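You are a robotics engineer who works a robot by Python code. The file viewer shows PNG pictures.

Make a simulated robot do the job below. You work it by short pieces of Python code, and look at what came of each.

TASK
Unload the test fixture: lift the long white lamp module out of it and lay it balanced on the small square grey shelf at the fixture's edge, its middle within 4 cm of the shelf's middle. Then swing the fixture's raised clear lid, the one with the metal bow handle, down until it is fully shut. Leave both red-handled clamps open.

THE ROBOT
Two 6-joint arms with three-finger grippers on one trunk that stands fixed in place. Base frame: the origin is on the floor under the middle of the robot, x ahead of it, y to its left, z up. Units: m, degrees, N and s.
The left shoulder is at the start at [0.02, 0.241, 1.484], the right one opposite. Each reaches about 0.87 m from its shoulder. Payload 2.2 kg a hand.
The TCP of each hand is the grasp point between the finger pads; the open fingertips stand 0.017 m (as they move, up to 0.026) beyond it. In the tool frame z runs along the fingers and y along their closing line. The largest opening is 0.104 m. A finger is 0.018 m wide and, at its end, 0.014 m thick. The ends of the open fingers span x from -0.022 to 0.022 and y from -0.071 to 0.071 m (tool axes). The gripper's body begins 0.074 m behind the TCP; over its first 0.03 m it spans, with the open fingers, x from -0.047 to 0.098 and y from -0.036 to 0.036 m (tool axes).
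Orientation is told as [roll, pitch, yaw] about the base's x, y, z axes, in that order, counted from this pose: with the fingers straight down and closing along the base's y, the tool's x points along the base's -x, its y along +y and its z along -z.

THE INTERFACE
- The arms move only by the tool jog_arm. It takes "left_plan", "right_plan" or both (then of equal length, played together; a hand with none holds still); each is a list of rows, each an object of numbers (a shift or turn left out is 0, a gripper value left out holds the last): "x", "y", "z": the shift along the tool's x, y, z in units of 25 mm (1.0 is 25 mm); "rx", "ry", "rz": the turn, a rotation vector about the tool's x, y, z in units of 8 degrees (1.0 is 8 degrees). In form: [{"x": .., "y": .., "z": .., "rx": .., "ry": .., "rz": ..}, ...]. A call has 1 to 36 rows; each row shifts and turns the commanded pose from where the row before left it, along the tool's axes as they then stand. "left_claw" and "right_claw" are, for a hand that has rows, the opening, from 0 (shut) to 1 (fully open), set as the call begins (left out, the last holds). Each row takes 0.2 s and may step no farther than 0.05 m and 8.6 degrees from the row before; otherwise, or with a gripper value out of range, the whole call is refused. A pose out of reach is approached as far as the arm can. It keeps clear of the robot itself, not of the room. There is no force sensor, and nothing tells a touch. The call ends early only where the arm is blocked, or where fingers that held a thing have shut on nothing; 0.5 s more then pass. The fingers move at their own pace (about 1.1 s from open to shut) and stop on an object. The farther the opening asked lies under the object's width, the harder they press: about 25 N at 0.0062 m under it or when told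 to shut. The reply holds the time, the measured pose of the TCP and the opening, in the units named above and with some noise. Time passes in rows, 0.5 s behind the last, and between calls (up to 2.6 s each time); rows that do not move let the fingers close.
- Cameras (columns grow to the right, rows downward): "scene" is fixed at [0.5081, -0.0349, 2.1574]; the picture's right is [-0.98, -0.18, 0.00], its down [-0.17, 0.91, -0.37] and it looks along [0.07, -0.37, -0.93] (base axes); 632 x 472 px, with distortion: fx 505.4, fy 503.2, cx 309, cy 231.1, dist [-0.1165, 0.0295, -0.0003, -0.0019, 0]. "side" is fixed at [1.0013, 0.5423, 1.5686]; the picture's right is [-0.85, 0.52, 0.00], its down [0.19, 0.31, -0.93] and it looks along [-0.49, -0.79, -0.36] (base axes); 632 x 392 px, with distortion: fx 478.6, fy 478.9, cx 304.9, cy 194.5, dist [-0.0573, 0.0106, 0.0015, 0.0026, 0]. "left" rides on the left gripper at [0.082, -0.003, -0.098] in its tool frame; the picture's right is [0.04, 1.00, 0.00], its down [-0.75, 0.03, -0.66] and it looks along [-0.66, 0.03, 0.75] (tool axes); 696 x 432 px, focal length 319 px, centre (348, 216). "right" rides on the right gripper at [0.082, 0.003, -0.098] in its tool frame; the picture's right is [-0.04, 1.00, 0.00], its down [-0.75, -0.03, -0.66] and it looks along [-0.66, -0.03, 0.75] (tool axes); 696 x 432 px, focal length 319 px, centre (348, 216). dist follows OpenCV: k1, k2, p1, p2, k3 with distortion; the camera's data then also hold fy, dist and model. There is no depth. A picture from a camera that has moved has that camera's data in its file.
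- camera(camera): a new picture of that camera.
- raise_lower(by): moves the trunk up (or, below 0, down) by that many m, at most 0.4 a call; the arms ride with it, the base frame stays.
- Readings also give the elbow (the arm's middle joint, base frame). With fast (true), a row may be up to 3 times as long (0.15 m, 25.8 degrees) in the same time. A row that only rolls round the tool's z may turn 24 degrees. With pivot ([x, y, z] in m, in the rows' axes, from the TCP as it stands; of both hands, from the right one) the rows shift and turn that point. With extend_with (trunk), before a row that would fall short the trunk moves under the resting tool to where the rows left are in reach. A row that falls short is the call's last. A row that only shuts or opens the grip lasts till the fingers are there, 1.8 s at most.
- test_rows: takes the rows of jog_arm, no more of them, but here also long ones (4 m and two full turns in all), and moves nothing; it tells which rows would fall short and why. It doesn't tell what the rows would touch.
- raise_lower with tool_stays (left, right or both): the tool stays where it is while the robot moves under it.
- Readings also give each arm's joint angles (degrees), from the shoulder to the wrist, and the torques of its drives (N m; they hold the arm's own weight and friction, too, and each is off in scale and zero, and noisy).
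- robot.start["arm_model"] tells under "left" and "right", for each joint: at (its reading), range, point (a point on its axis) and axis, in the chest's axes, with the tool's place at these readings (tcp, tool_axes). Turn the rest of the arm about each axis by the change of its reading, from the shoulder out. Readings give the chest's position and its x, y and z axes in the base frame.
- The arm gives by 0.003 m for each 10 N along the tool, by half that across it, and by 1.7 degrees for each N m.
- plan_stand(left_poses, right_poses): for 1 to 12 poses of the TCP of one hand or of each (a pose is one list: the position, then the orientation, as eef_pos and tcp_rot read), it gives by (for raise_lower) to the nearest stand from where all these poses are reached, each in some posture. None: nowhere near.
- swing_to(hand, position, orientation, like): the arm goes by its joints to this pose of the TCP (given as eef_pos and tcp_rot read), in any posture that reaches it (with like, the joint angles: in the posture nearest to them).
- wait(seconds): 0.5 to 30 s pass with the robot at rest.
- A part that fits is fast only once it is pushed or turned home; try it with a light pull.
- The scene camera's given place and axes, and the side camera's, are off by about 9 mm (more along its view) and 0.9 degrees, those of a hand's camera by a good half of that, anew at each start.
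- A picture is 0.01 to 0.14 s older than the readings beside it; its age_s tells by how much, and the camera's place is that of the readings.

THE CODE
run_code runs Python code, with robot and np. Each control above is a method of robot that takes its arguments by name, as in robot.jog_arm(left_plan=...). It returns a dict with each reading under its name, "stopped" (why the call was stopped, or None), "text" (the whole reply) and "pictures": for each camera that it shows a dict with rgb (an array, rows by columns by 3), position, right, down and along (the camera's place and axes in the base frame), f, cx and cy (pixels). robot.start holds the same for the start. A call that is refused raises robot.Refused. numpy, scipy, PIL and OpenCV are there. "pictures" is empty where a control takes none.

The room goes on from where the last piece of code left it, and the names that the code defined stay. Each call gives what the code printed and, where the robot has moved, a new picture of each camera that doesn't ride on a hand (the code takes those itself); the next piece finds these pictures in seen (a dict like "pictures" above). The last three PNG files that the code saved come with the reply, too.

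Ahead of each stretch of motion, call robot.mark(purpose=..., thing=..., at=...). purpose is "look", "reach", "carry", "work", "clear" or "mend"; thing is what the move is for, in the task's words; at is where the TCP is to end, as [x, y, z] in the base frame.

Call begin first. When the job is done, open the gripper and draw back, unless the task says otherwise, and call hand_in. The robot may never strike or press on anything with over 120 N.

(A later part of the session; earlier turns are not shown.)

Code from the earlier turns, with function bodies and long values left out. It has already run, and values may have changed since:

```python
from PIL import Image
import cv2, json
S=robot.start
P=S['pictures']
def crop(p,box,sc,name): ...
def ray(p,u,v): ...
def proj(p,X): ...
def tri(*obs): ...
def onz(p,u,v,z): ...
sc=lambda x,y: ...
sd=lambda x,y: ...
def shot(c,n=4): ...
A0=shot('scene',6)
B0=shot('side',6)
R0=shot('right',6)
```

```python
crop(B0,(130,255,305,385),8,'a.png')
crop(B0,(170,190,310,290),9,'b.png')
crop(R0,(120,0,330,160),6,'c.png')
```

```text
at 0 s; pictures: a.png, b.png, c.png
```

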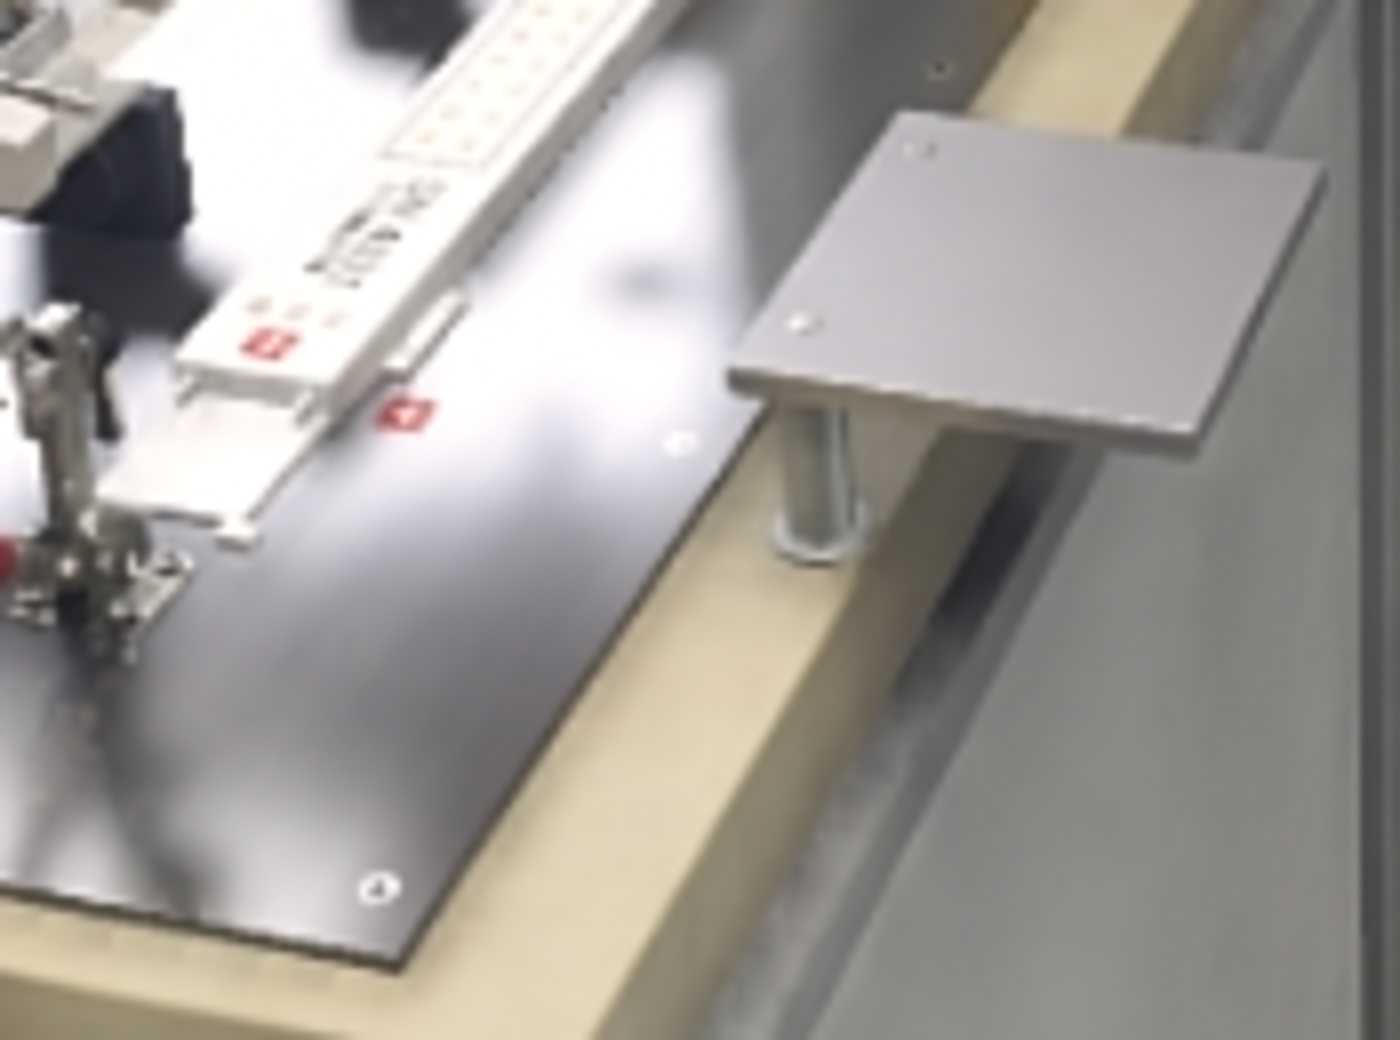

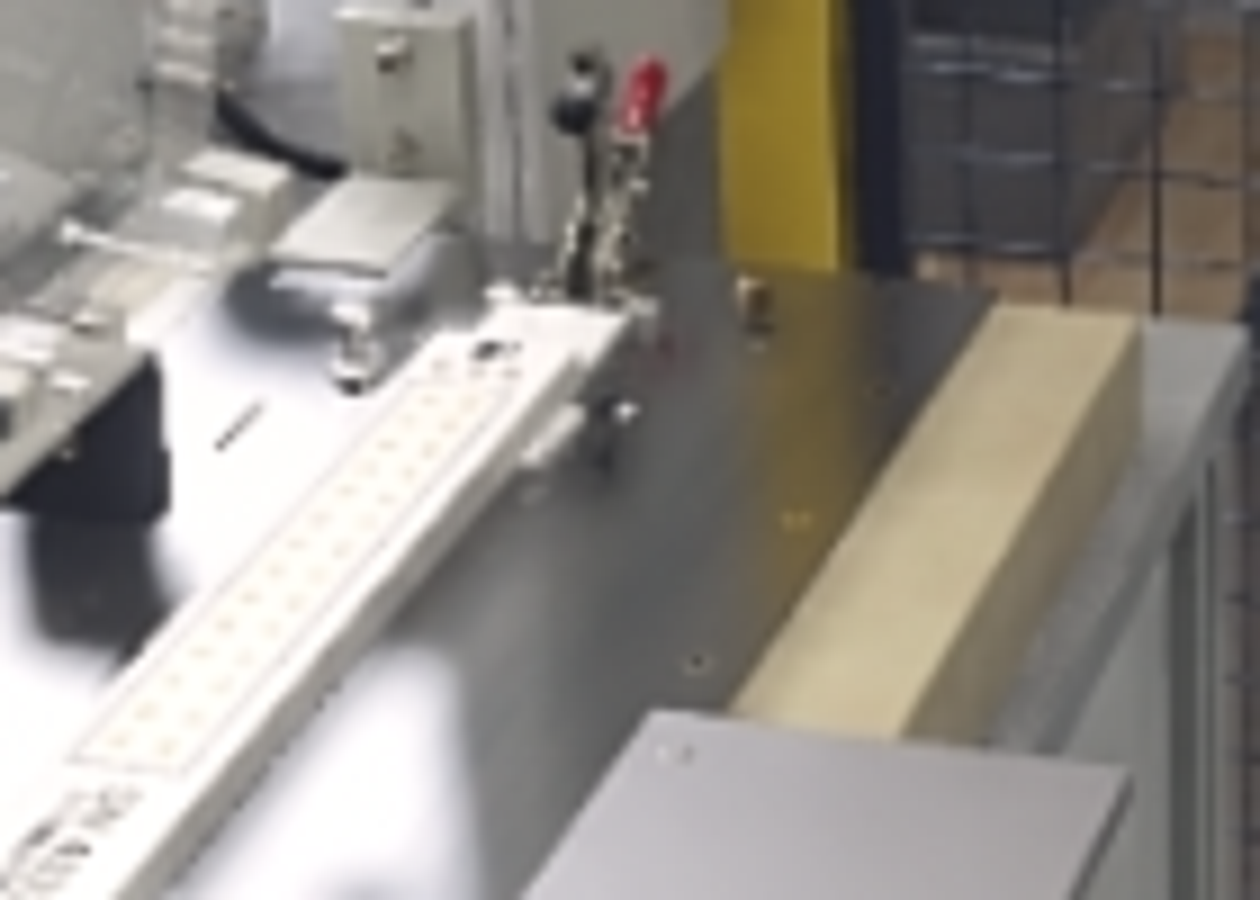

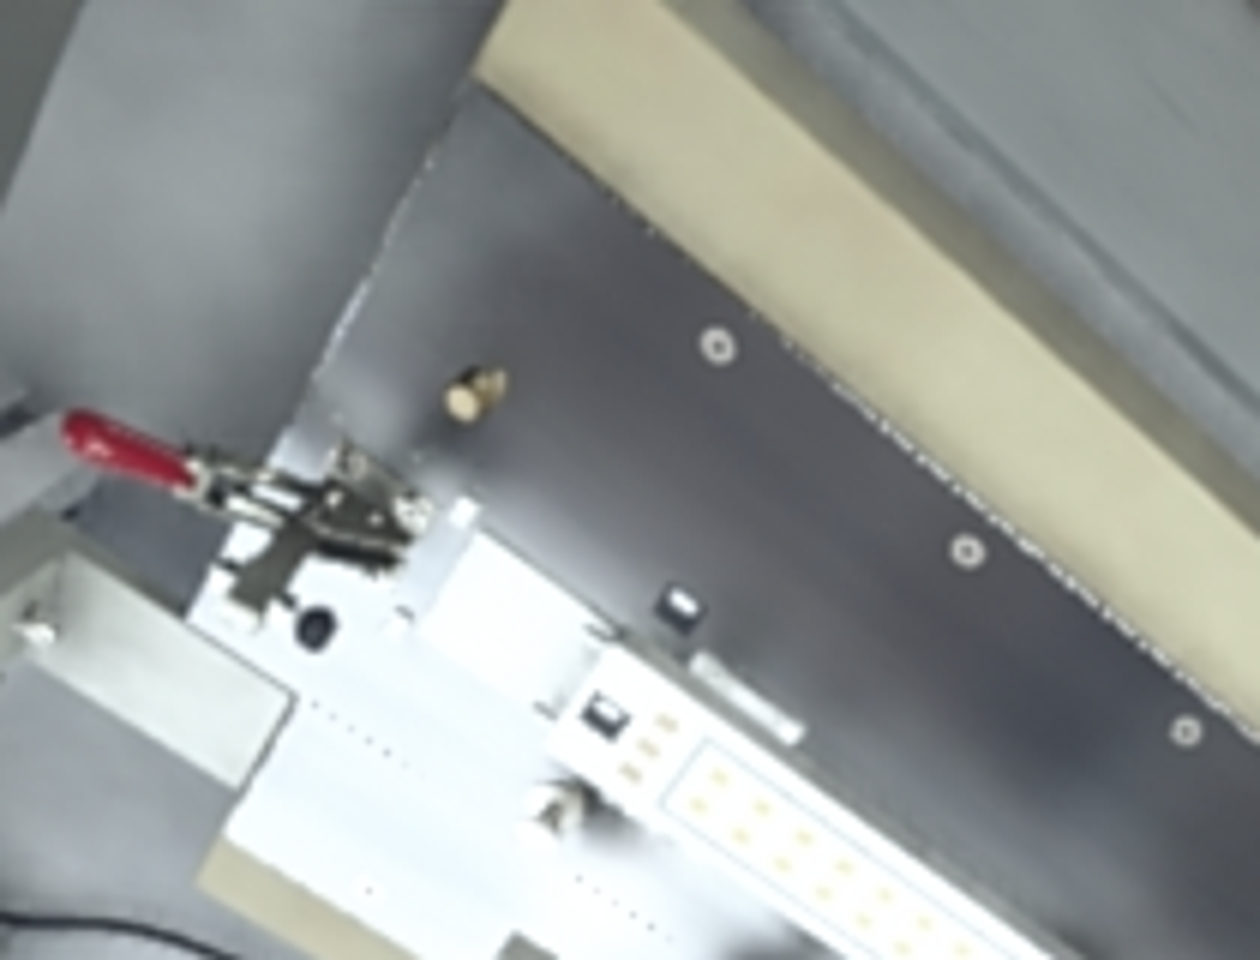

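```python
from scipy.optimize import least_squares
from scipy.spatial.transform import Rotation as Rot
L0=P['left']
views={'A0':(A0,'scene'),'B0':(B0,'side'),'R0':(R0,'right'),'L0':(L0,'left')}
OBS=[]
def add(view,x0,y0,s,d):
    for n,(x,y) in d.items(): OBS.append((view,n,x0+x/s,y0+y/s))
add('A0',145,235,7,dict(s1=(278,786),s2=(720,496),s3=(1213,172),sh1=(643,616),sh2=(968,398),sh3=(1182,700),sh4=(848,932),rm=(521,222),rp=(588,324),pc1=(253,856),b1=(719,614),b2=(946,462),ledA1=(775,40),ledA2=(795,69),padA=(561,197)))
add('A0',290,140,9,dict(s4=(514,904),s5=(764,738),km=(437,465),kp=(519,597),pc2=(1027,628),ledB1=(313,513),ledB2=(342,550),padB=(390,491),wc2=(1130,752)))
add('A0',100,100,4,dict(s0=(146,663)))
add('R0',310,100,7,dict(s3=(54,153),s2=(542,554),s1=(874,827),s0=(398,1141),sh1=(745,679),sh2=(452,434),sh3=(789,135),sh4=(1075,425),rm=(310,794),rp=(387,700),pc1=(937,829),b1=(731,609),b2=(536,441),padA=(277,770),ledA1=(56,638),ledA2=(80,614)))
add('R0',120,0,6,dict(s5=(718,346),s4=(967,551),km=(605,714),kp=(682,606),pc2=(474,75),ledB1=(699,805),ledB2=(719,776),padB=(649,747)))
add('B0',130,255,8,dict(s1=(379,888),s2=(680,442),s3=(939,68),sh1=(729,367),sh2=(900,111),sh3=(1326,162),sh4=(1197,433),rm=(269,344),rp=(405,413),pc1=(400,965),b1=(802,321),b2=(918,149),padA=(298,311),ledA1=(426,139),ledA2=(469,145)))
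add('B0',170,190,9,dict(s4=(796,518),km=(496,350),kp=(625,410),pc2=(999,298),wc2=(1138,314)))
add('B0',20,130,4,dict(s0=(173,859)))
add('L0',0,0,2,dict(s1=(97,418),s0=(10,566),pc1=(136,421)))
def corr(p,c):
    q=dict(p);M=np.array([p['right'],p['down'],p['along']]).T
    U,_,Vt=np.linalg.svd(M);M=U@Vt
    q['position']=p['position']+M@c[:3];M=M@Rot.from_rotvec(c[3:]).as_matrix()
    q['right'],q['down'],q['along']=M.T;return q
cams=['scene','side','right','left']
LEVEL=[['s0','s1','s2','s3','s4','s5'],['sh1','sh2','sh3','sh4'],['rm','km','padA','padB','ledA1','ledA2','ledB1','ledB2']]
FIX={}
def BA(verbose=True):
    global C,PT
    names=sorted({o[1] for o in OBS if sum(q[1]==o[1] for q in OBS)>1})
    X0=[tri(*[(views[v][0],x,y) for v,m,x,y in OBS if m==n])[0] for n in names]
    obs=[o for o in OBS if o[1] in names or o[1] in FIX]
    def res(z):
        c={k:z[6*i:6*i+6] for i,k in enumerate(cams)};X=dict(zip(names,z[24:].reshape(-1,3)));X.update(FIX)
        V={k:corr(p,c[cn]) for k,(p,cn) in views.items()}
        r=[(proj(V[v],X[n])[0]-[x,y])/0.4 for v,n,x,y in obs]
        for k in cams:
            s=1 if k in('scene','side') else .55
            r+= [c[k][:3]/(np.array([.005,.005,.008])*s),c[k][3:]/np.radians(.55*s)]
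        for g in LEVEL:
            zz=np.array([X[n][2] for n in g if n in X]);r.append((zz-zz.mean())/.0005)
        return np.concatenate(r)
    s=least_squares(res,np.r_[np.zeros(24),np.ravel(X0)],x_scale=.01,loss='soft_l1',f_scale=2.5)
    C={k:s.x[6*i:6*i+6] for i,k in enumerate(cams)};PT=dict(zip(names,s.x[24:].reshape(-1,3)))
    r=res(s.x)[:2*len(obs)].reshape(-1,2)*.4
    print('rms',np.sqrt((r**2).mean()),[(o[:2],e.round(1)) for o,e in zip(obs,r) if np.abs(e).max()>1])
    cov=np.linalg.inv(s.jac.T@s.jac);sdv=np.sqrt(np.diag(cov))[24:].reshape(-1,3)
    for k in cams:print(k,(C[k][:3]*1000).round(1),np.degrees(C[k][3:]).round(2))
    if verbose:
        for n,e in zip(names,sdv):print(n,PT[n].round(4),e.round(4))
BA()
def V(k):return corr(views[k][0],C[views[k][1]])
```

```text
rms 0.1739503851171523 []
scene [ 0.6 -3.6 -2.2] [0.3  0.01 0.13]
side [3.  3.3 1.3] [-0.13 -0.01  0.17]
right [0.4 0.8 1.6] [-0.14 -0.12 -0.2 ]
left [-0.1 -0.1 -1.1] [-0.05 -0.25  0.12]
b1 [ 0.69   -0.2489  1.0162] [0.0031 0.0033 0.004 ]
b2 [ 0.6274 -0.312   1.0158] [0.0031 0.0034 0.004 ]
km [ 0.54   -0.6395  0.9721] [0.0035 0.005  0.0044]
kp [ 0.5106 -0.6098  0.9555] [0.0034 0.005  0.0048]
ledA1 [ 0.724  -0.4645  0.9723] [0.0036 0.0042 0.0044]
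ledA2 [ 0.7142 -0.4551  0.9723] [0.0036 0.0041 0.0044]
ledB1 [ 0.5732 -0.6172  0.9722] [0.0035 0.0049 0.0044]
ledB2 [ 0.5629 -0.6073  0.9722] [0.0035 0.0048 0.0044]
padA [ 0.7852 -0.3923  0.9723] [0.0037 0.0039 0.0044]
padB [ 0.5519 -0.6283  0.9722] [0.0035 0.005  0.0044]
pc1 [ 0.8377 -0.1484  0.9537] [0.0036 0.0034 0.0044]
pc2 [ 0.3623 -0.6288  0.9511] [0.0034 0.0052 0.0051]
rm [ 0.797  -0.3807  0.9722] [0.0037 0.0039 0.0044]
rp [ 0.7686 -0.3527  0.9558] [0.0036 0.0038 0.0045]
s0 [ 1.0107 -0.3485  0.9549] [0.0046 0.0042 0.0045]
s1 [ 0.8345 -0.1728  0.9553] [0.0036 0.0034 0.0044]
s2 [ 0.7086 -0.3006  0.9553] [0.0033 0.0036 0.0044]
s3 [ 0.5606 -0.4496  0.9552] [0.0032 0.004  0.0044]
s4 [ 0.4969 -0.5138  0.9552] [0.0032 0.0043 0.0044]
s5 [ 0.4335 -0.5779  0.9552] [0.0033 0.0047 0.0044]
sh1 [ 0.7148 -0.2422  1.0158] [0.0032 0.0033 0.004 ]
sh2 [ 0.6238 -0.3354  1.0155] [0.0031 0.0035 0.004 ]
sh3 [ 0.5356 -0.2482  1.0156] [0.0028 0.0032 0.004 ]
sh4 [ 0.6272 -0.1555  1.0155] [0.0029 0.0031 0.004 ]
wc2 [ 0.3272 -0.5956  0.9492] [0.0036 0.0052 0.0052]
at 0 s; pictures: none, as the robot has not moved
```

```python
def frame():
    global U,W,O,Z
    U=(PT['s1']-PT['s5']);U[2]=0;U/=np.linalg.norm(U);Z=np.array([0,0,1.]);W=np.cross(Z,U)
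    O=(PT['rm']+PT['km']+PT['padA']+PT['padB'])/4;O[2]=0
    print('U',U,np.degrees(np.arctan2(U[1],U[0])),'O',O)
frame()
toF=lambda X:np.array([(X-O)@U,(X-O)@W,X[2]]).round(4)
F=lambda u,w,z:O+u*U+w*W+z*Z
for n in PT:print(n,toF(PT[n]))
a=lambda x,y:(V('A0'),170+x/8,120+y/8)
b=lambda x,y:(V('B0'),90+x/7,145+y/7)
r=lambda x,y:(V('R0'),170+x/5.5,70+y/5.5)
def T(n,*o):
    X,e=tri(*o);print(n,toF(X),e)
T('lid top back +u',a(82,750),b(168,527),r(897,1232))
T('lid top front +u',a(112,797),b(220,543),r(915,1205))
T('lid top back -u',a(1163,102),b(695,155))
T('block+u top front outer',a(172,890),b(305,572),r(972,1158))
T('block-u top front outer',a(1252,228),b(808,188))
T('lowblock+u top front outer',a(230,980),b(305,892),r(943,970))
T('handle foot +u',a(620,468),b(478,345),r(556,1022))
T('handle corner +u',a(622,420),b(482,245),r(540,1075))
T('handle foot -u',a(1030,222),b(660,205))
T('handle corner -u',a(1032,180),b(660,125))
T('hinge +u front bottom',a(497,890),b(445,965),r(800,765))
for n,x,y in [('hingeA bottom front',440,977),('hingeA bottom rear',290,962),('hingeB bottom front',688,722),('hingeB rear',555,712)]:print(n,toF(onz(*b(x,y),.955)))
a2=lambda x,y:(V('A0'),145+x/7,235+y/7)
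a3=lambda x,y:(V('A0'),290+x/9,140+y/9)
b2=lambda x,y:(V('B0'),130+x/8,255+y/8)
r2=lambda x,y:(V('R0'),310+x/7,100+y/7)
T('mod corner',a2(463,187),b2(173,362));T('mod corner',a2(530,287),b2(328,380))
T('tab',a2(355,277),b2(97,495),r2(380,886));T('tab',a2(420,374),b2(245,515),r2(468,823))
for x,y,z in[(550,325,.96),(640,433,.96),(420,390,.972),(510,502,.972)]:print(toF(onz(*a3(x,y),z)))
# top-down rectified view
def ortho(p,z,ur,wr,res=.0006):
    us=np.arange(ur[1],ur[0],-res);ws=np.arange(wr[0],wr[1],res)
    G=O+us[None,:,None]*U+ws[:,None,None]*W+z*Z
    q=proj(p,G.reshape(-1,3)).reshape(len(ws),len(us),2).astype(np.float32)-.5
    return cv2.remap(p['rgb'],q[...,0],q[...,1],cv2.INTER_CUBIC)
Image.fromarray(ortho(V('A0'),.955,(-.6,.6),(-.5,.45),.001)).save('a.png')
crop(B0,(0,0,632,392),2.2,'b.png');crop(A0,(0,0,632,472),2.2,'c.png')
print('shoulder',toF(np.array([.02,-.241,1.484])),toF(np.array([.02,.241,1.484])),toF(np.array(S['right_eef_pos'])))
```

```text
U [0.70351941 0.71067605 0.        ] 45.28994715187464 O [ 0.66853791 -0.51020433  0.        ]
b1 [0.2008 0.1686 1.0162]
b2 [0.112  0.1687 1.0158]
km [-1.823e-01  3.000e-04  9.721e-01]
kp [-0.1819  0.0422  0.9555]
ledA1 [ 0.0715 -0.0072  0.9723]
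ledA2 [0.0713 0.0064 0.9723]
ledB1 [-0.1431 -0.0075  0.9722]
ledB2 [-0.1434  0.0068  0.9722]
padA [0.1659 0.     0.9723]
padB [-1.660e-01 -2.000e-04  9.722e-01]
pc1 [0.3761 0.1343 0.9537]
pc2 [-0.2997  0.1342  0.9511]
rm [ 1.824e-01 -2.000e-04  9.722e-01]
rp [0.1823 0.0397 0.9558]
s0 [ 0.3556 -0.1295  0.9549]
s1 [0.3566 0.1194 0.9553]
s2 [0.1771 0.119  0.9553]
s3 [-0.0329  0.1194  0.9552]
s4 [-0.1233  0.1194  0.9552]
s5 [-0.2135  0.1194  0.9552]
sh1 [0.223  0.1557 1.0158]
sh2 [0.0927 0.1547 1.0155]
sh3 [0.0927 0.2788 1.0156]
sh4 [0.223  0.279  1.0155]
wc2 [-0.3008  0.1825  0.9492]
lid top back +u [ 0.1961 -0.085   1.1587] [0.0009, 0.0013, 0.002]
lid top front +u [ 0.1946 -0.0703  1.1541] [0.0023, 0.0022, 0.0031]
lid top back -u [-0.1659 -0.0865  1.158 ] [0.0005, 0.0005]
block+u top front outer [ 0.196  -0.0401  1.1481] [0.0013, 0.0007, 0.0018]
block-u top front outer [-0.1662 -0.0404  1.1477] [0.0006, 0.0006]
lowblock+u top front outer [ 0.1938 -0.0583  1.0359] [0.0009, 0.0004, 0.0013]
handle foot +u [ 0.0277 -0.0765  1.1536] [0.0007, 0.0017, 0.0022]
handle corner +u [ 0.0245 -0.0714  1.1868] [0.0018, 0.0011, 0.0015]
handle foot -u [-0.1112 -0.0751  1.1564] [0.0001, 0.0001]
handle corner -u [-0.1084 -0.0699  1.1891] [0.0007, 0.0007]
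hinge +u front bottom [ 0.1076 -0.0682  0.9568] [0.0031, 0.0008, 0.0029]
hingeA bottom front [ 0.1135 -0.0677  0.955 ]
hingeA bottom rear [ 0.1169 -0.1234  0.955 ]
hingeB bottom front [-0.0772 -0.0673  0.955 ]
hingeB rear [-0.073  -0.1226  0.955 ]
mod corner [ 0.1928 -0.0243  0.9694] [0.0003, 0.0003]
mod corner [0.1924 0.0223 0.9707] [0.0008, 0.0008]
tab [ 0.2409 -0.0219  0.9596] [0.0011, 0.0011, 0.0016]
tab [0.241  0.0229 0.9611] [0.0005, 0.0004, 0.0009]
[-0.2419 -0.023   0.96  ]
[-0.242   0.0214  0.96  ]
[-0.1927 -0.0227  0.972 ]
[-0.1925  0.022   0.972 ]
shoulder [-0.2649  0.6503  1.484 ] [0.0776 0.9894 1.484 ] [-0.1248  0.3141  1.4781]
at 0 s; pictures: a.png, b.png, c.png
```

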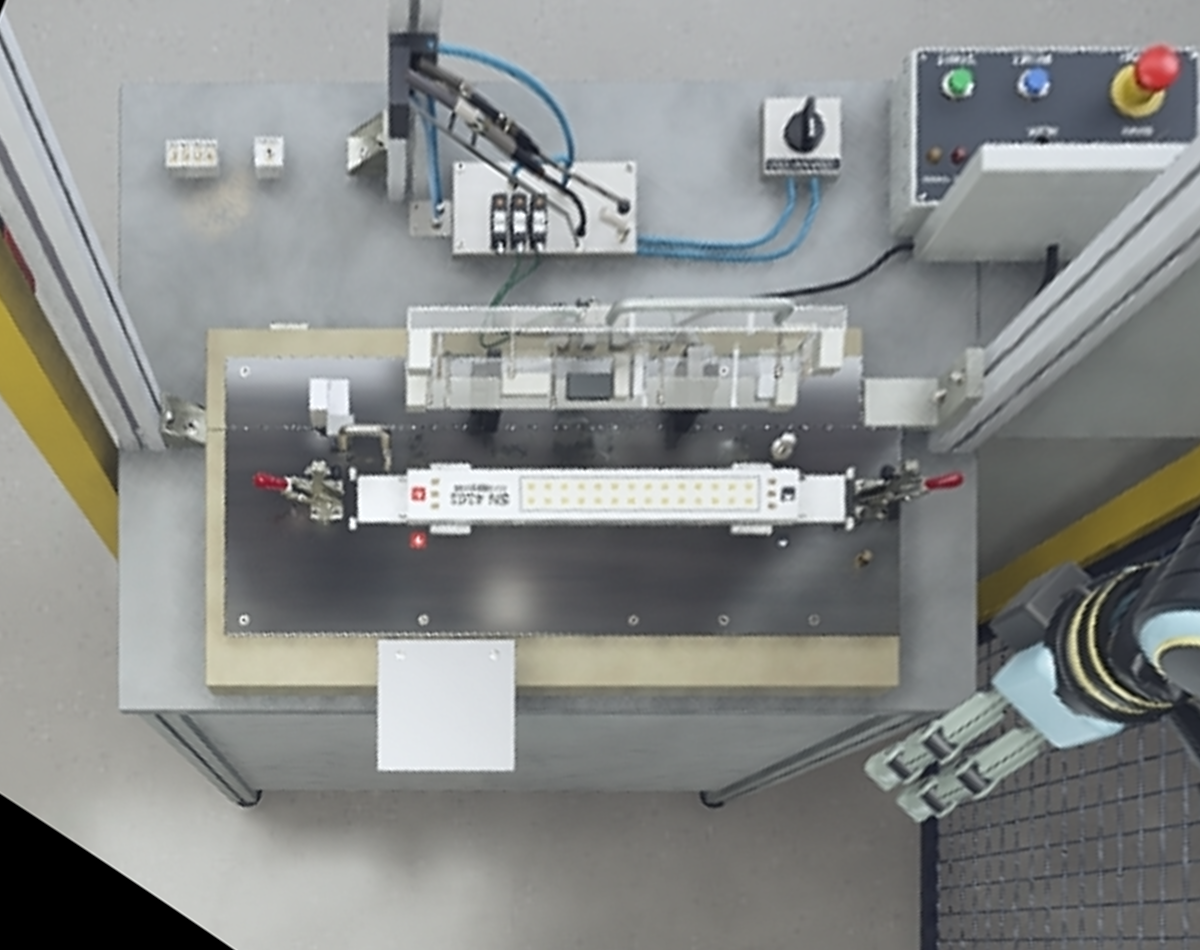

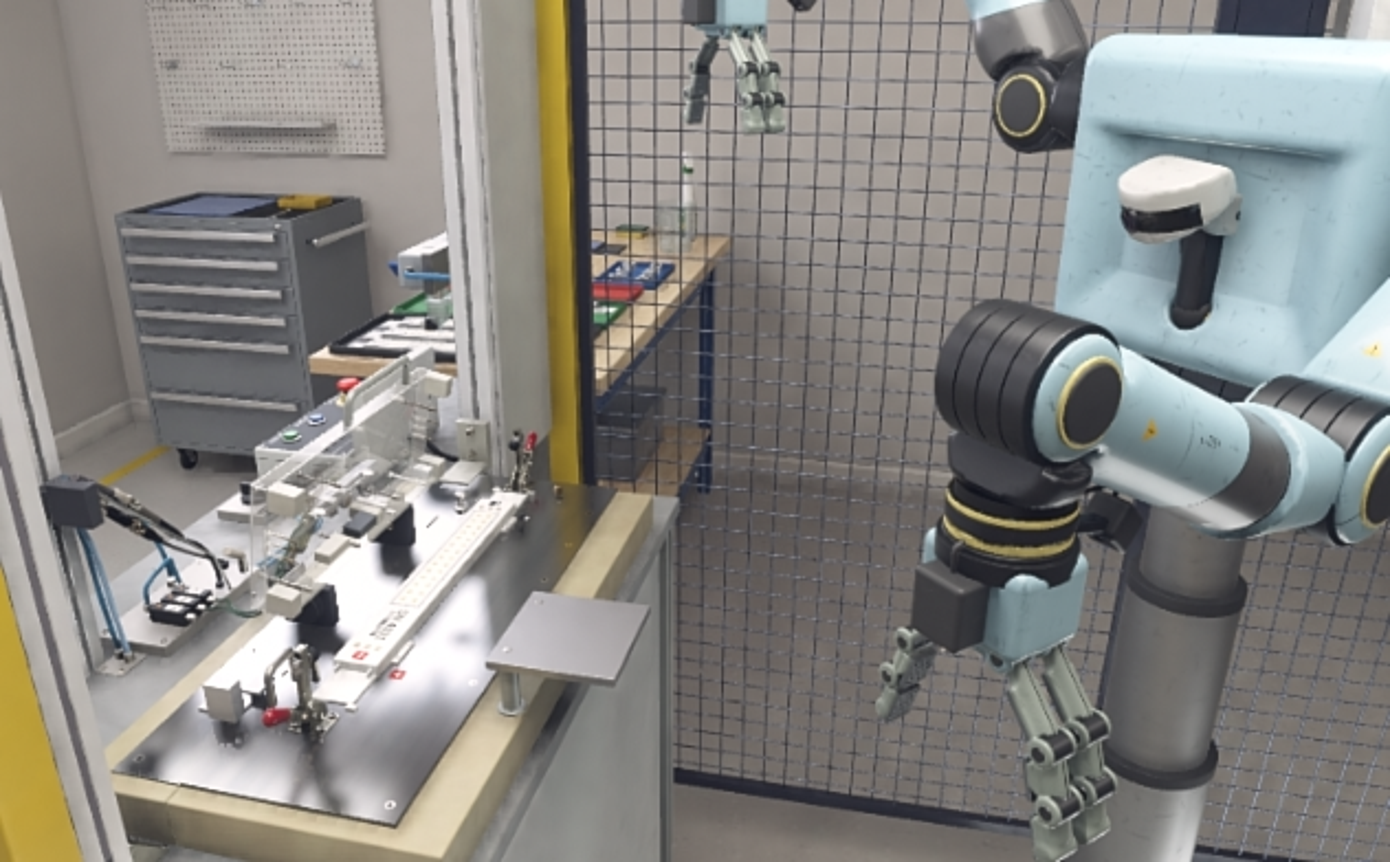

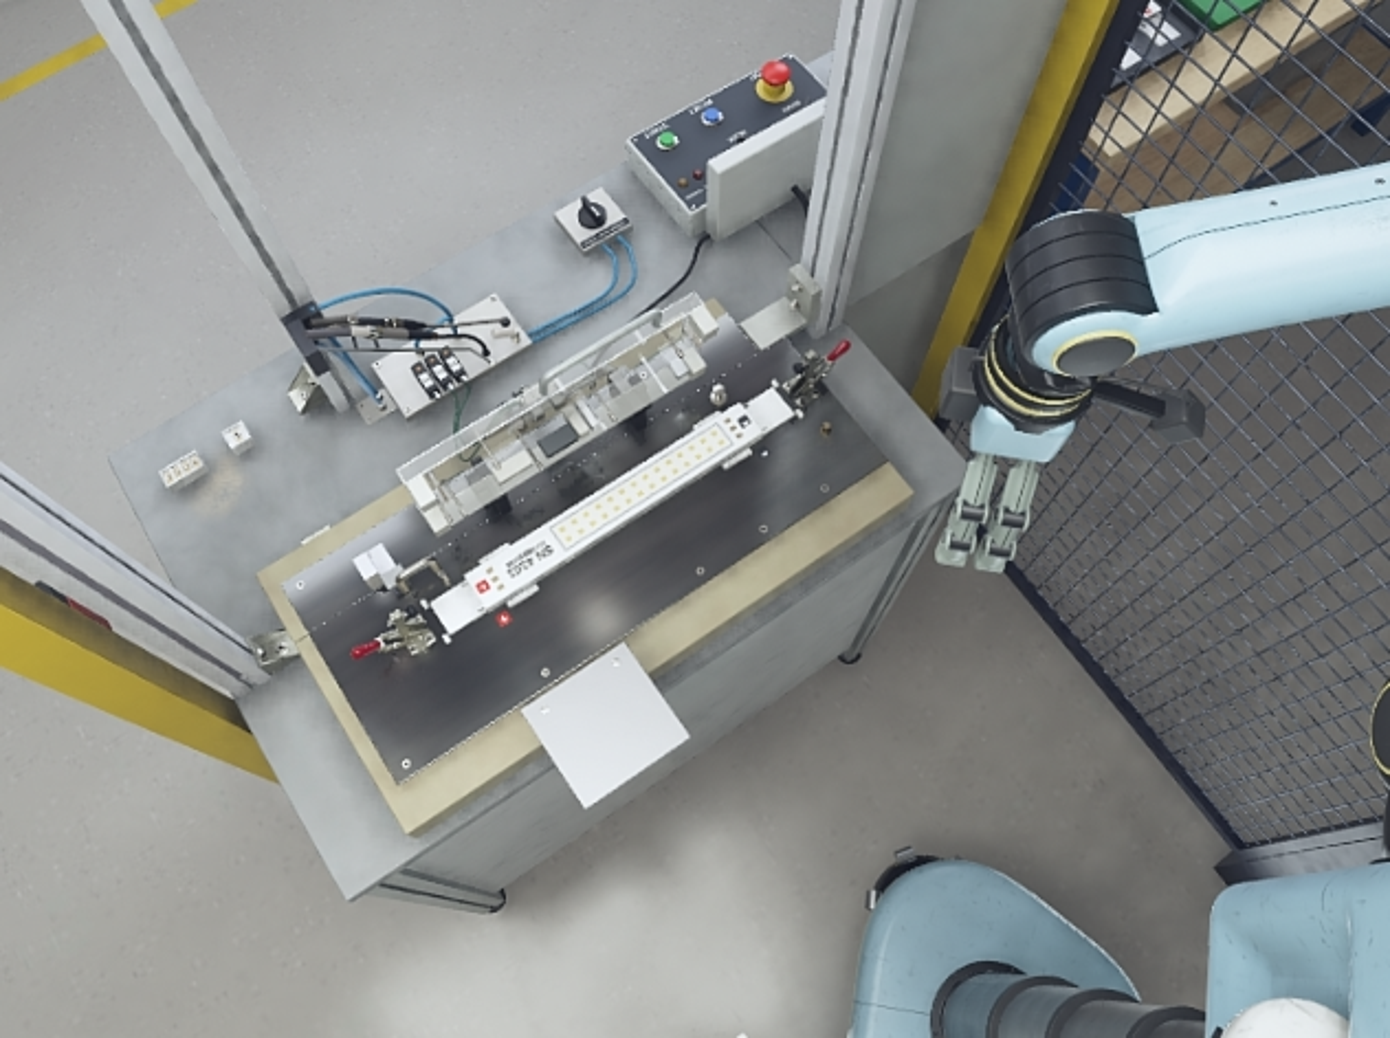

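```python
R00=np.diag([-1.,1,-1])
def rpy2R(r):return Rot.from_euler('xyz',r,degrees=True).as_matrix()@R00
def R2rpy(R):return Rot.from_matrix(R@R00.T).as_euler('xyz',degrees=True)
YAW=np.degrees(np.arctan2(U[1],U[0]))
def ori(tilt=0,pitch=0,flip=False):
    # tilt>0: wrist leans toward the robot (+w); pitch>0: wrist leans to -u
    R=rpy2R([0,0,YAW+(180 if flip else 0)])
    return Rot.from_rotvec(-np.radians(tilt)*U).as_matrix()@Rot.from_rotvec(-np.radians(pitch)*W).as_matrix()@R
print(-ori(10,0)[:,2]@W,-ori(0,10)[:,2]@U)
pose=lambda p,R:[float(x) for x in np.r_[p,R2rpy(R)]]
for t,pi in[(0,0),(5,0),(8,0),(10,0),(15,0),(20,0),(5,15),(5,30),(0,30),(30,0)]:
    try:print(t,pi,robot.plan_stand(right_poses=[pose(F(0,0,.977),ori(t,pi))]))
    except Exception as e:print(t,pi,e)
```

```text
0.1736481776669304 -0.1736481776669304
0 0 {'stopped': None, 'text': 'by: None', 'by': None, 'pictures': {}}
5 0 {'stopped': None, 'text': 'by: None', 'by': None, 'pictures': {}}
8 0 {'stopped': None, 'text': 'by: None', 'by': None, 'pictures': {}}
10 0 {'stopped': None, 'text': 'by: None', 'by': None, 'pictures': {}}
15 0 {'stopped': None, 'text': 'by: -0.4', 'by': -0.4, 'pictures': {}}
20 0 {'stopped': None, 'text': 'by: -0.4', 'by': -0.4, 'pictures': {}}
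5 15 {'stopped': None, 'text': 'by: None', 'by': None, 'pictures': {}}
5 30 {'stopped': None, 'text': 'by: -0.4', 'by': -0.4, 'pictures': {}}
0 30 {'stopped': None, 'text': 'by: None', 'by': None, 'pictures': {}}
30 0 {'stopped': None, 'text': 'by: -0.4', 'by': -0.4, 'pictures': {}}
at 0 s; pictures: scene, side
```

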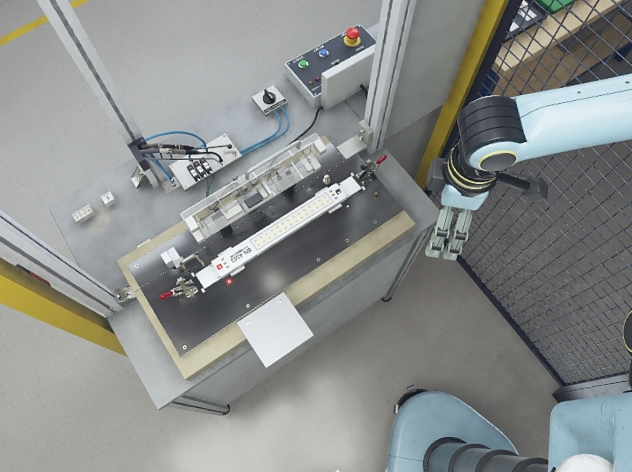

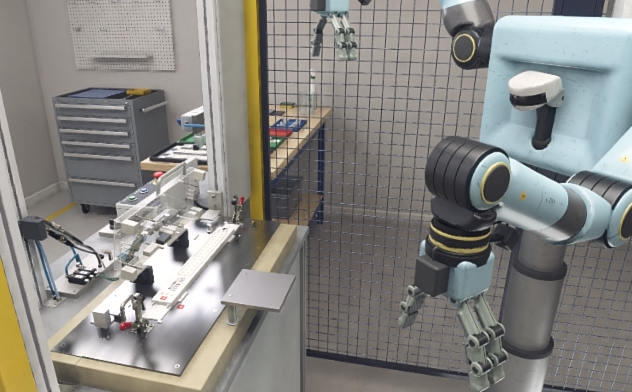

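```python
AM=S['arm_model']['right']
def fk(q,chest,M=AM):
    R=np.eye(3);t=np.zeros(3);pts=[];axs=[]
    for i in range(7):
        p=np.array(M['point'][i]);ax=np.array(M['axis'][i])
        pts.append(R@p+t+chest);axs.append(R@ax)
        if np.linalg.norm(ax)>0:
            Ri=Rot.from_rotvec(ax/np.linalg.norm(ax)*np.radians(q[i]-M['at'][i])).as_matrix()
            t=t+R@(p-Ri@p);R=R@Ri
    return R@np.array(M['tcp'])+t+chest,R@np.array(M['tool_axes']).T,pts,axs
IDX=[0,1,3,4,5,6]
def ik(p,R,chest,q0):
    lo,hi=np.array(AM['range'])[IDX].T
    def f(x):
        q=np.zeros(7);q[IDX]=x;a,b,_,_=fk(q,chest)
        return np.r_[(a-p)*1000,Rot.from_matrix(b@R.T).as_rotvec()*200]
    s=least_squares(f,np.clip(np.array(q0)[IDX],lo+.01,hi-.01),bounds=(lo,hi));q=np.zeros(7);q[IDX]=s.x
    return q,np.linalg.norm(s.fun)
CH=np.array(S['chest position']);Q0=S['right_joint angles']
for fl in(True,False):
  for u0,t,pi in[(0,5,30),(0,7,25),(-.02,7,20),(-.03,5,20),(-.03,8,15),(0,15,0)]:
    R=ori(t,pi,fl);p=F(u0,0,.962)-.022*R[:,2]
    for dz in(-.28,-.31,-.34):
        q0=list(Q0);q0[6]=100 if fl else -40
        q,e=ik(p,R,CH+[0,0,dz],q0);print(fl,u0,t,pi,dz,q.round(0),round(e,1),toF(fk(q,CH+[0,0,dz])[2][5]))
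print('fence',toF(onz(V('A0'),1010/2.2,565/2.2,0.05)),toF(onz(V('A0'),1235/2.2,850/2.2,0.05)))
crop(B0,(385,125,535,392),5,'a.png')
crop(A0,(410,85,560,275),6,'b.png')
pl=fk(S['left_joint angles'],CH,S['arm_model']['left'])
print((proj(V('B0'),[pl[2][5],pl[2][6],pl[0]])-[385,125])*5, [ (x-V('B0')['position'])@V('B0')['along'] for x in [pl[2][5],pl[2][6],pl[0]]])
```

```text
True 0 5 30 -0.28 [-54. 147.   0.  72. 164. -25. 119.] 79.2 [-0.0911  0.1079  1.1789]
True 0 5 30 -0.31 [-51. 147.   0.  71. 164. -29. 119.] 75.8 [-0.0943  0.1053  1.1765]
True 0 5 30 -0.34 [-48. 146.   0.  71. 164. -32. 118.] 73.1 [-0.0984  0.1034  1.174 ]
True 0 7 25 -0.28 [-54. 147.   0.  70. 164. -27. 118.] 66.5 [-0.0918  0.104   1.1799]
True 0 7 25 -0.31 [-52. 147.   0.  70. 164. -30. 117.] 63.1 [-0.092   0.1008  1.1778]
True 0 7 25 -0.34 [-49. 147.   0.  69. 164. -34. 117.] 60.7 [-0.0932  0.0985  1.1757]
True -0.02 7 20 -0.28 [-56. 147.   0.  66. 164. -33. 116.] 53.1 [-0.0946  0.0903  1.1847]
True -0.02 7 20 -0.31 [-53. 147.   0.  65. 164. -37. 116.] 49.9 [-0.0951  0.087   1.183 ]
True -0.02 7 20 -0.34 [-51. 147.   0.  64. 164. -40. 116.] 47.6 [-0.0967  0.0848  1.1814]
True -0.03 5 20 -0.28 [-57. 147.   0.  64. 164. -36. 116.] 55.2 [-0.0959  0.0846  1.1876]
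True -0.03 5 20 -0.31 [-54. 147.   0.  63. 164. -40. 116.] 52.1 [-0.0966  0.0814  1.1861]
True -0.03 5 20 -0.34 [-51. 147.   0.  62. 164. -44. 116.] 49.8 [-0.0989  0.0793  1.1845]
True -0.03 8 15 -0.28 [-57. 147.   0.  63. 164. -37. 115.] 41.4 [-0.0966  0.0818  1.1867]
True -0.03 8 15 -0.31 [-55. 147.   0.  62. 164. -41. 114.] 38.4 [-0.0973  0.0785  1.1852]
True -0.03 8 15 -0.34 [-52. 147.   0.  61. 164. -44. 114.] 36.4 [-0.0991  0.0763  1.1837]
True 0 15 0 -0.28 [-57. 147.   0.  65. 164. -33. 113.] 68.8 [-0.0958  0.0859  1.1812]
True 0 15 0 -0.31 [-55. 147.   0.  64. 164. -37. 113.] 68.3 [-0.0961  0.0828  1.1787]
True 0 15 0 -0.34 [-52. 147.   0.  64. 163. -39. 114.] 68.9 [-0.0968  0.0831  1.1761]
False 0 5 30 -0.28 [-54. 147.   0.  72. 164. -25. -61.] 79.2 [-0.0911  0.108   1.1789]
False 0 5 30 -0.31 [-51. 147.   0.  71. 164. -29. -61.] 75.9 [-0.0942  0.1053  1.1766]
False 0 5 30 -0.34 [-48. 146.   0.  71. 164. -32. -62.] 73.2 [-0.0983  0.1035  1.174 ]
False 0 7 25 -0.28 [-54. 147.   0.  70. 164. -27. -62.] 66.5 [-0.0918  0.104   1.1799]
False 0 7 25 -0.31 [-52. 147.   0.  70. 164. -30. -63.] 63.2 [-0.092   0.1008  1.1778]
False 0 7 25 -0.34 [-49. 147.   0.  69. 164. -34. -63.] 60.7 [-0.0932  0.0985  1.1757]
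False -0.02 7 20 -0.28 [-56. 147.   0.  66. 164. -33. -64.] 53.1 [-0.0946  0.0904  1.1847]
False -0.02 7 20 -0.31 [-53. 147.   0.  65. 164. -37. -64.] 49.9 [-0.0951  0.0871  1.183 ]
False -0.02 7 20 -0.34 [-51. 147.   0.  64. 164. -40. -64.] 47.6 [-0.0967  0.0848  1.1814]
False -0.03 5 20 -0.28 [-57. 147.   0.  64. 164. -36. -64.] 55.2 [-0.0959  0.0847  1.1876]
False -0.03 5 20 -0.31 [-54. 147.   0.  63. 164. -40. -64.] 52.2 [-0.0965  0.0814  1.1861]
False -0.03 5 20 -0.34 [-51. 147.   0.  62. 164. -44. -64.] 49.8 [-0.0988  0.0793  1.1845]
False -0.03 8 15 -0.28 [-57. 147.   0.  63. 164. -37. -65.] 41.4 [-0.0966  0.0818  1.1867]
False -0.03 8 15 -0.31 [-55. 147.   0.  62. 164. -41. -66.] 38.4 [-0.0973  0.0785  1.1853]
False -0.03 8 15 -0.34 [-52. 147.   0.  61. 164. -44. -66.] 36.5 [-0.099   0.0763  1.1837]
False 0 15 0 -0.28 [-57. 147.   0.  65. 164. -33. -67.] 68.9 [-0.0958  0.086   1.1812]
False 0 15 0 -0.31 [-55. 147.   0.  64. 164. -37. -67.] 68.4 [-0.0961  0.0829  1.1787]
False 0 15 0 -0.34 [-52. 147.   0.  64. 163. -39. -66.] 69.0 [-0.0968  0.0831  1.1761]
fence [-0.7482  0.2251  0.05  ] [-0.7302  0.9151  0.05  ]
[[ 433.51982718  213.05817309]
 [ 401.12376982  460.44458942]
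 [ 318.72633905 1068.35296359]] [np.float64(0.4845937888037278), np.float64(0.5045141037317933), np.float64(0.5615463021053707)]
at 0 s; pictures: a.png, b.png
```

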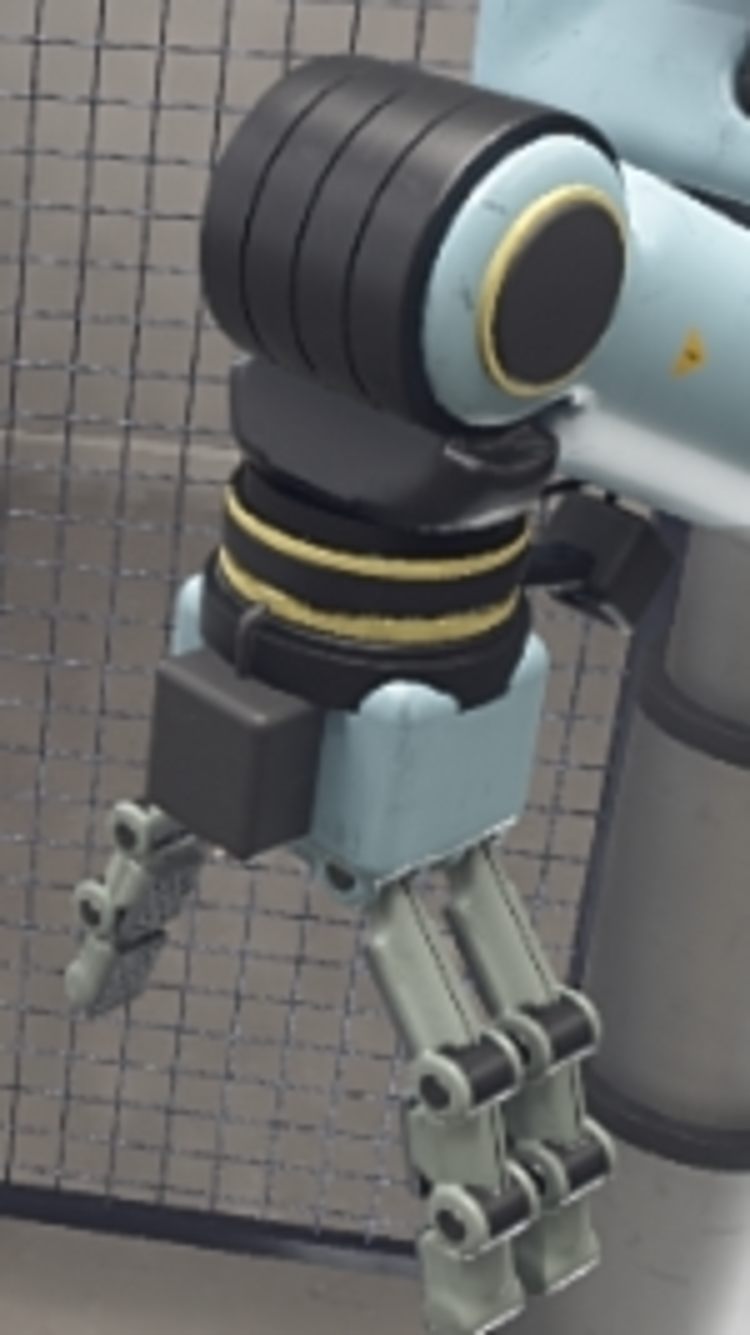

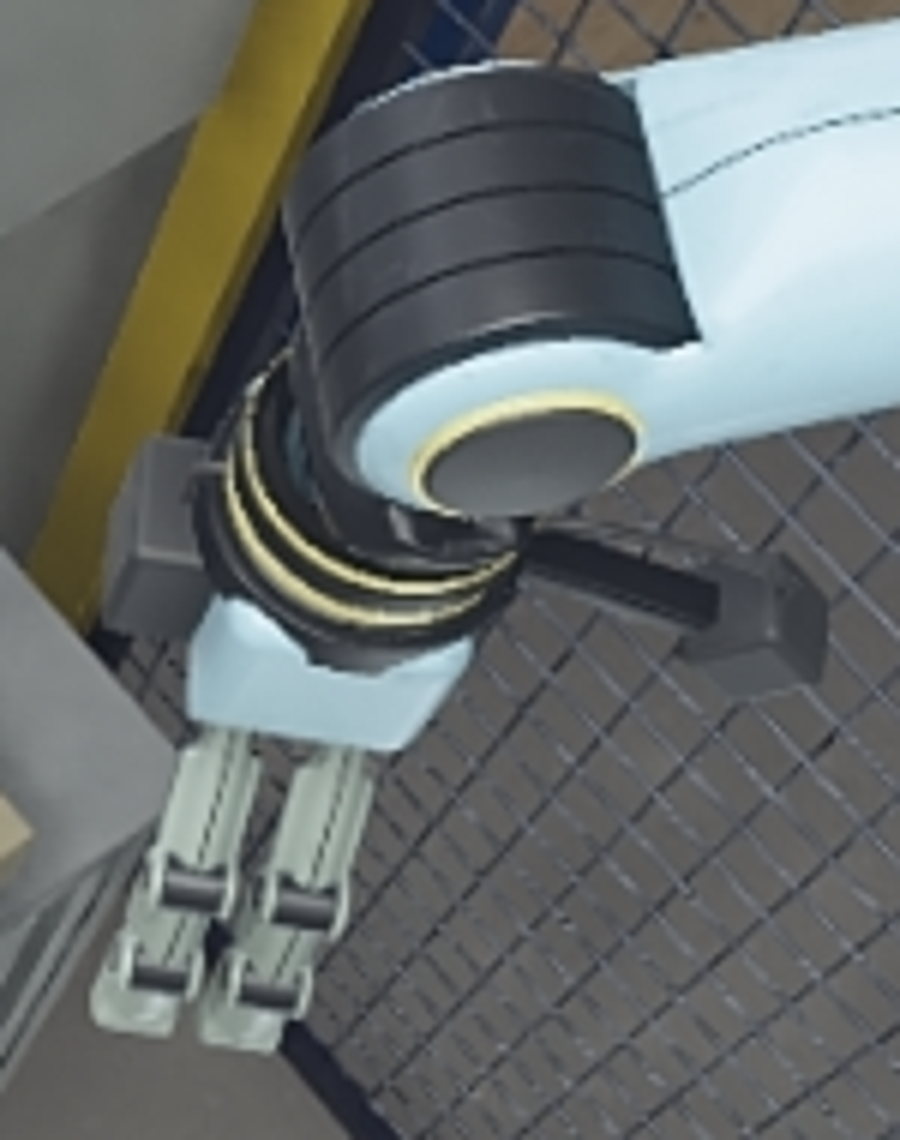

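```python
QD=[70,25,0,35,20,-90,100]
for fl in(True,False):
  for u0,t,pi in[(-.015,6,18),(0,8,18)]:
    R=ori(t,pi,fl);p=F(u0,0,.962)-.022*R[:,2]
    for dz in(-.26,-.30,-.34):
        best=min((ik(p,R,CH+[0,0,dz],QD[:6]+[j]) for j in(-120,0,120)),key=lambda x:x[1]);q,e=best
        print(fl,u0,t,pi,dz,q.round(0),round(e,1),toF(fk(q,CH+[0,0,dz])[2][5]))
T('white pin tip',a(1062,465),b(722,520),r(325,570))
T('white pin tip',a(1062,465),r(325,570))
T('white pin base',a(975,340),b(612,492),r(200,730))
T('red pin tip',a(447,730),b(455,535),r(790,1007))
T('red pin base',a(385,640),b(320,497),r(720,1078))
T('pin tip',a(872,565),b(640,568),r(487,688))
T('pin tip',a(1115,330),b(757,290))
T('dark block',a(637,703),b(515,675),r(660,800))
T('dark block',a(742,635),b(570,625),r(583,748))
crop(B0,(105,150,215,290),9,'a.png');crop(R0,(185,145,355,305),8,'b.png')
```

```text
True -0.015 6 18 -0.26 [ 70.  30.   0.  30.  25. -90. 109.] 0.0 [-0.0874  0.0233  1.1834]
True -0.015 6 18 -0.3 [ 73.  30.   0.  31.  24. -94. 110.] 0.0 [-0.0874  0.0233  1.1834]
True -0.015 6 18 -0.34 [ 77.  30.   0.  30.  22. -97. 110.] 0.0 [-0.0874  0.0233  1.1834]
True 0 8 18 -0.26 [ 68.  28.   0.  33.  25. -89. 111.] 0.0 [-0.0724  0.031   1.1825]
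True 0 8 18 -0.3 [ 71.  29.   0.  34.  23. -93. 111.] 0.0 [-0.0724  0.031   1.1825]
True 0 8 18 -0.34 [ 76.  28.   0.  33.  21. -96. 112.] 0.0 [-0.0724  0.031   1.1825]
False -0.015 6 18 -0.26 [ 70.  30.   0.  30.  25. -90. -71.] 0.0 [-0.0873  0.0233  1.1834]
False -0.015 6 18 -0.3 [ 73.  30.   0.  31.  24. -94. -70.] 0.0 [-0.0873  0.0233  1.1834]
False -0.015 6 18 -0.34 [ 77.  30.   0.  30.  22. -97. -70.] 0.0 [-0.0873  0.0233  1.1834]
False 0 8 18 -0.26 [ 68.  28.   0.  33.  25. -89. -69.] 0.0 [-0.0723  0.031   1.1825]
False 0 8 18 -0.3 [ 71.  29.   0.  34.  23. -93. -69.] 0.0 [-0.0723  0.031   1.1825]
False 0 8 18 -0.34 [ 76.  28.   0.  33.  21. -96. -68.] 0.0 [-0.0723  0.031   1.1825]
white pin tip [-0.1126 -0.0626  1.026 ] [0.0006, 0.0003, 0.0005]
white pin tip [-0.1127 -0.0638  1.0238] [0.0002, 0.0002]
white pin base [-0.1133 -0.1173  1.0442] [0.0093, 0.0131, 0.0219]
red pin tip [ 0.1061 -0.0475  1.1199] [0.0028, 0.003, 0.0002]
red pin base [ 0.1072 -0.0876  1.1279] [0.0059, 0.0035, 0.0032]
pin tip [-0.041  -0.0611  1.0378] [0.0013, 0.0007, 0.0013]
pin tip [-0.1231 -0.0462  1.1207] [0.0022, 0.0022]
dark block [ 0.0438 -0.0658  1.0342] [0.0009, 0.0016, 0.0015]
dark block [ 0.0047 -0.0652  1.0348] [0.0014, 0.0016, 0.0025]
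at 0 s; pictures: a.png, b.png
```

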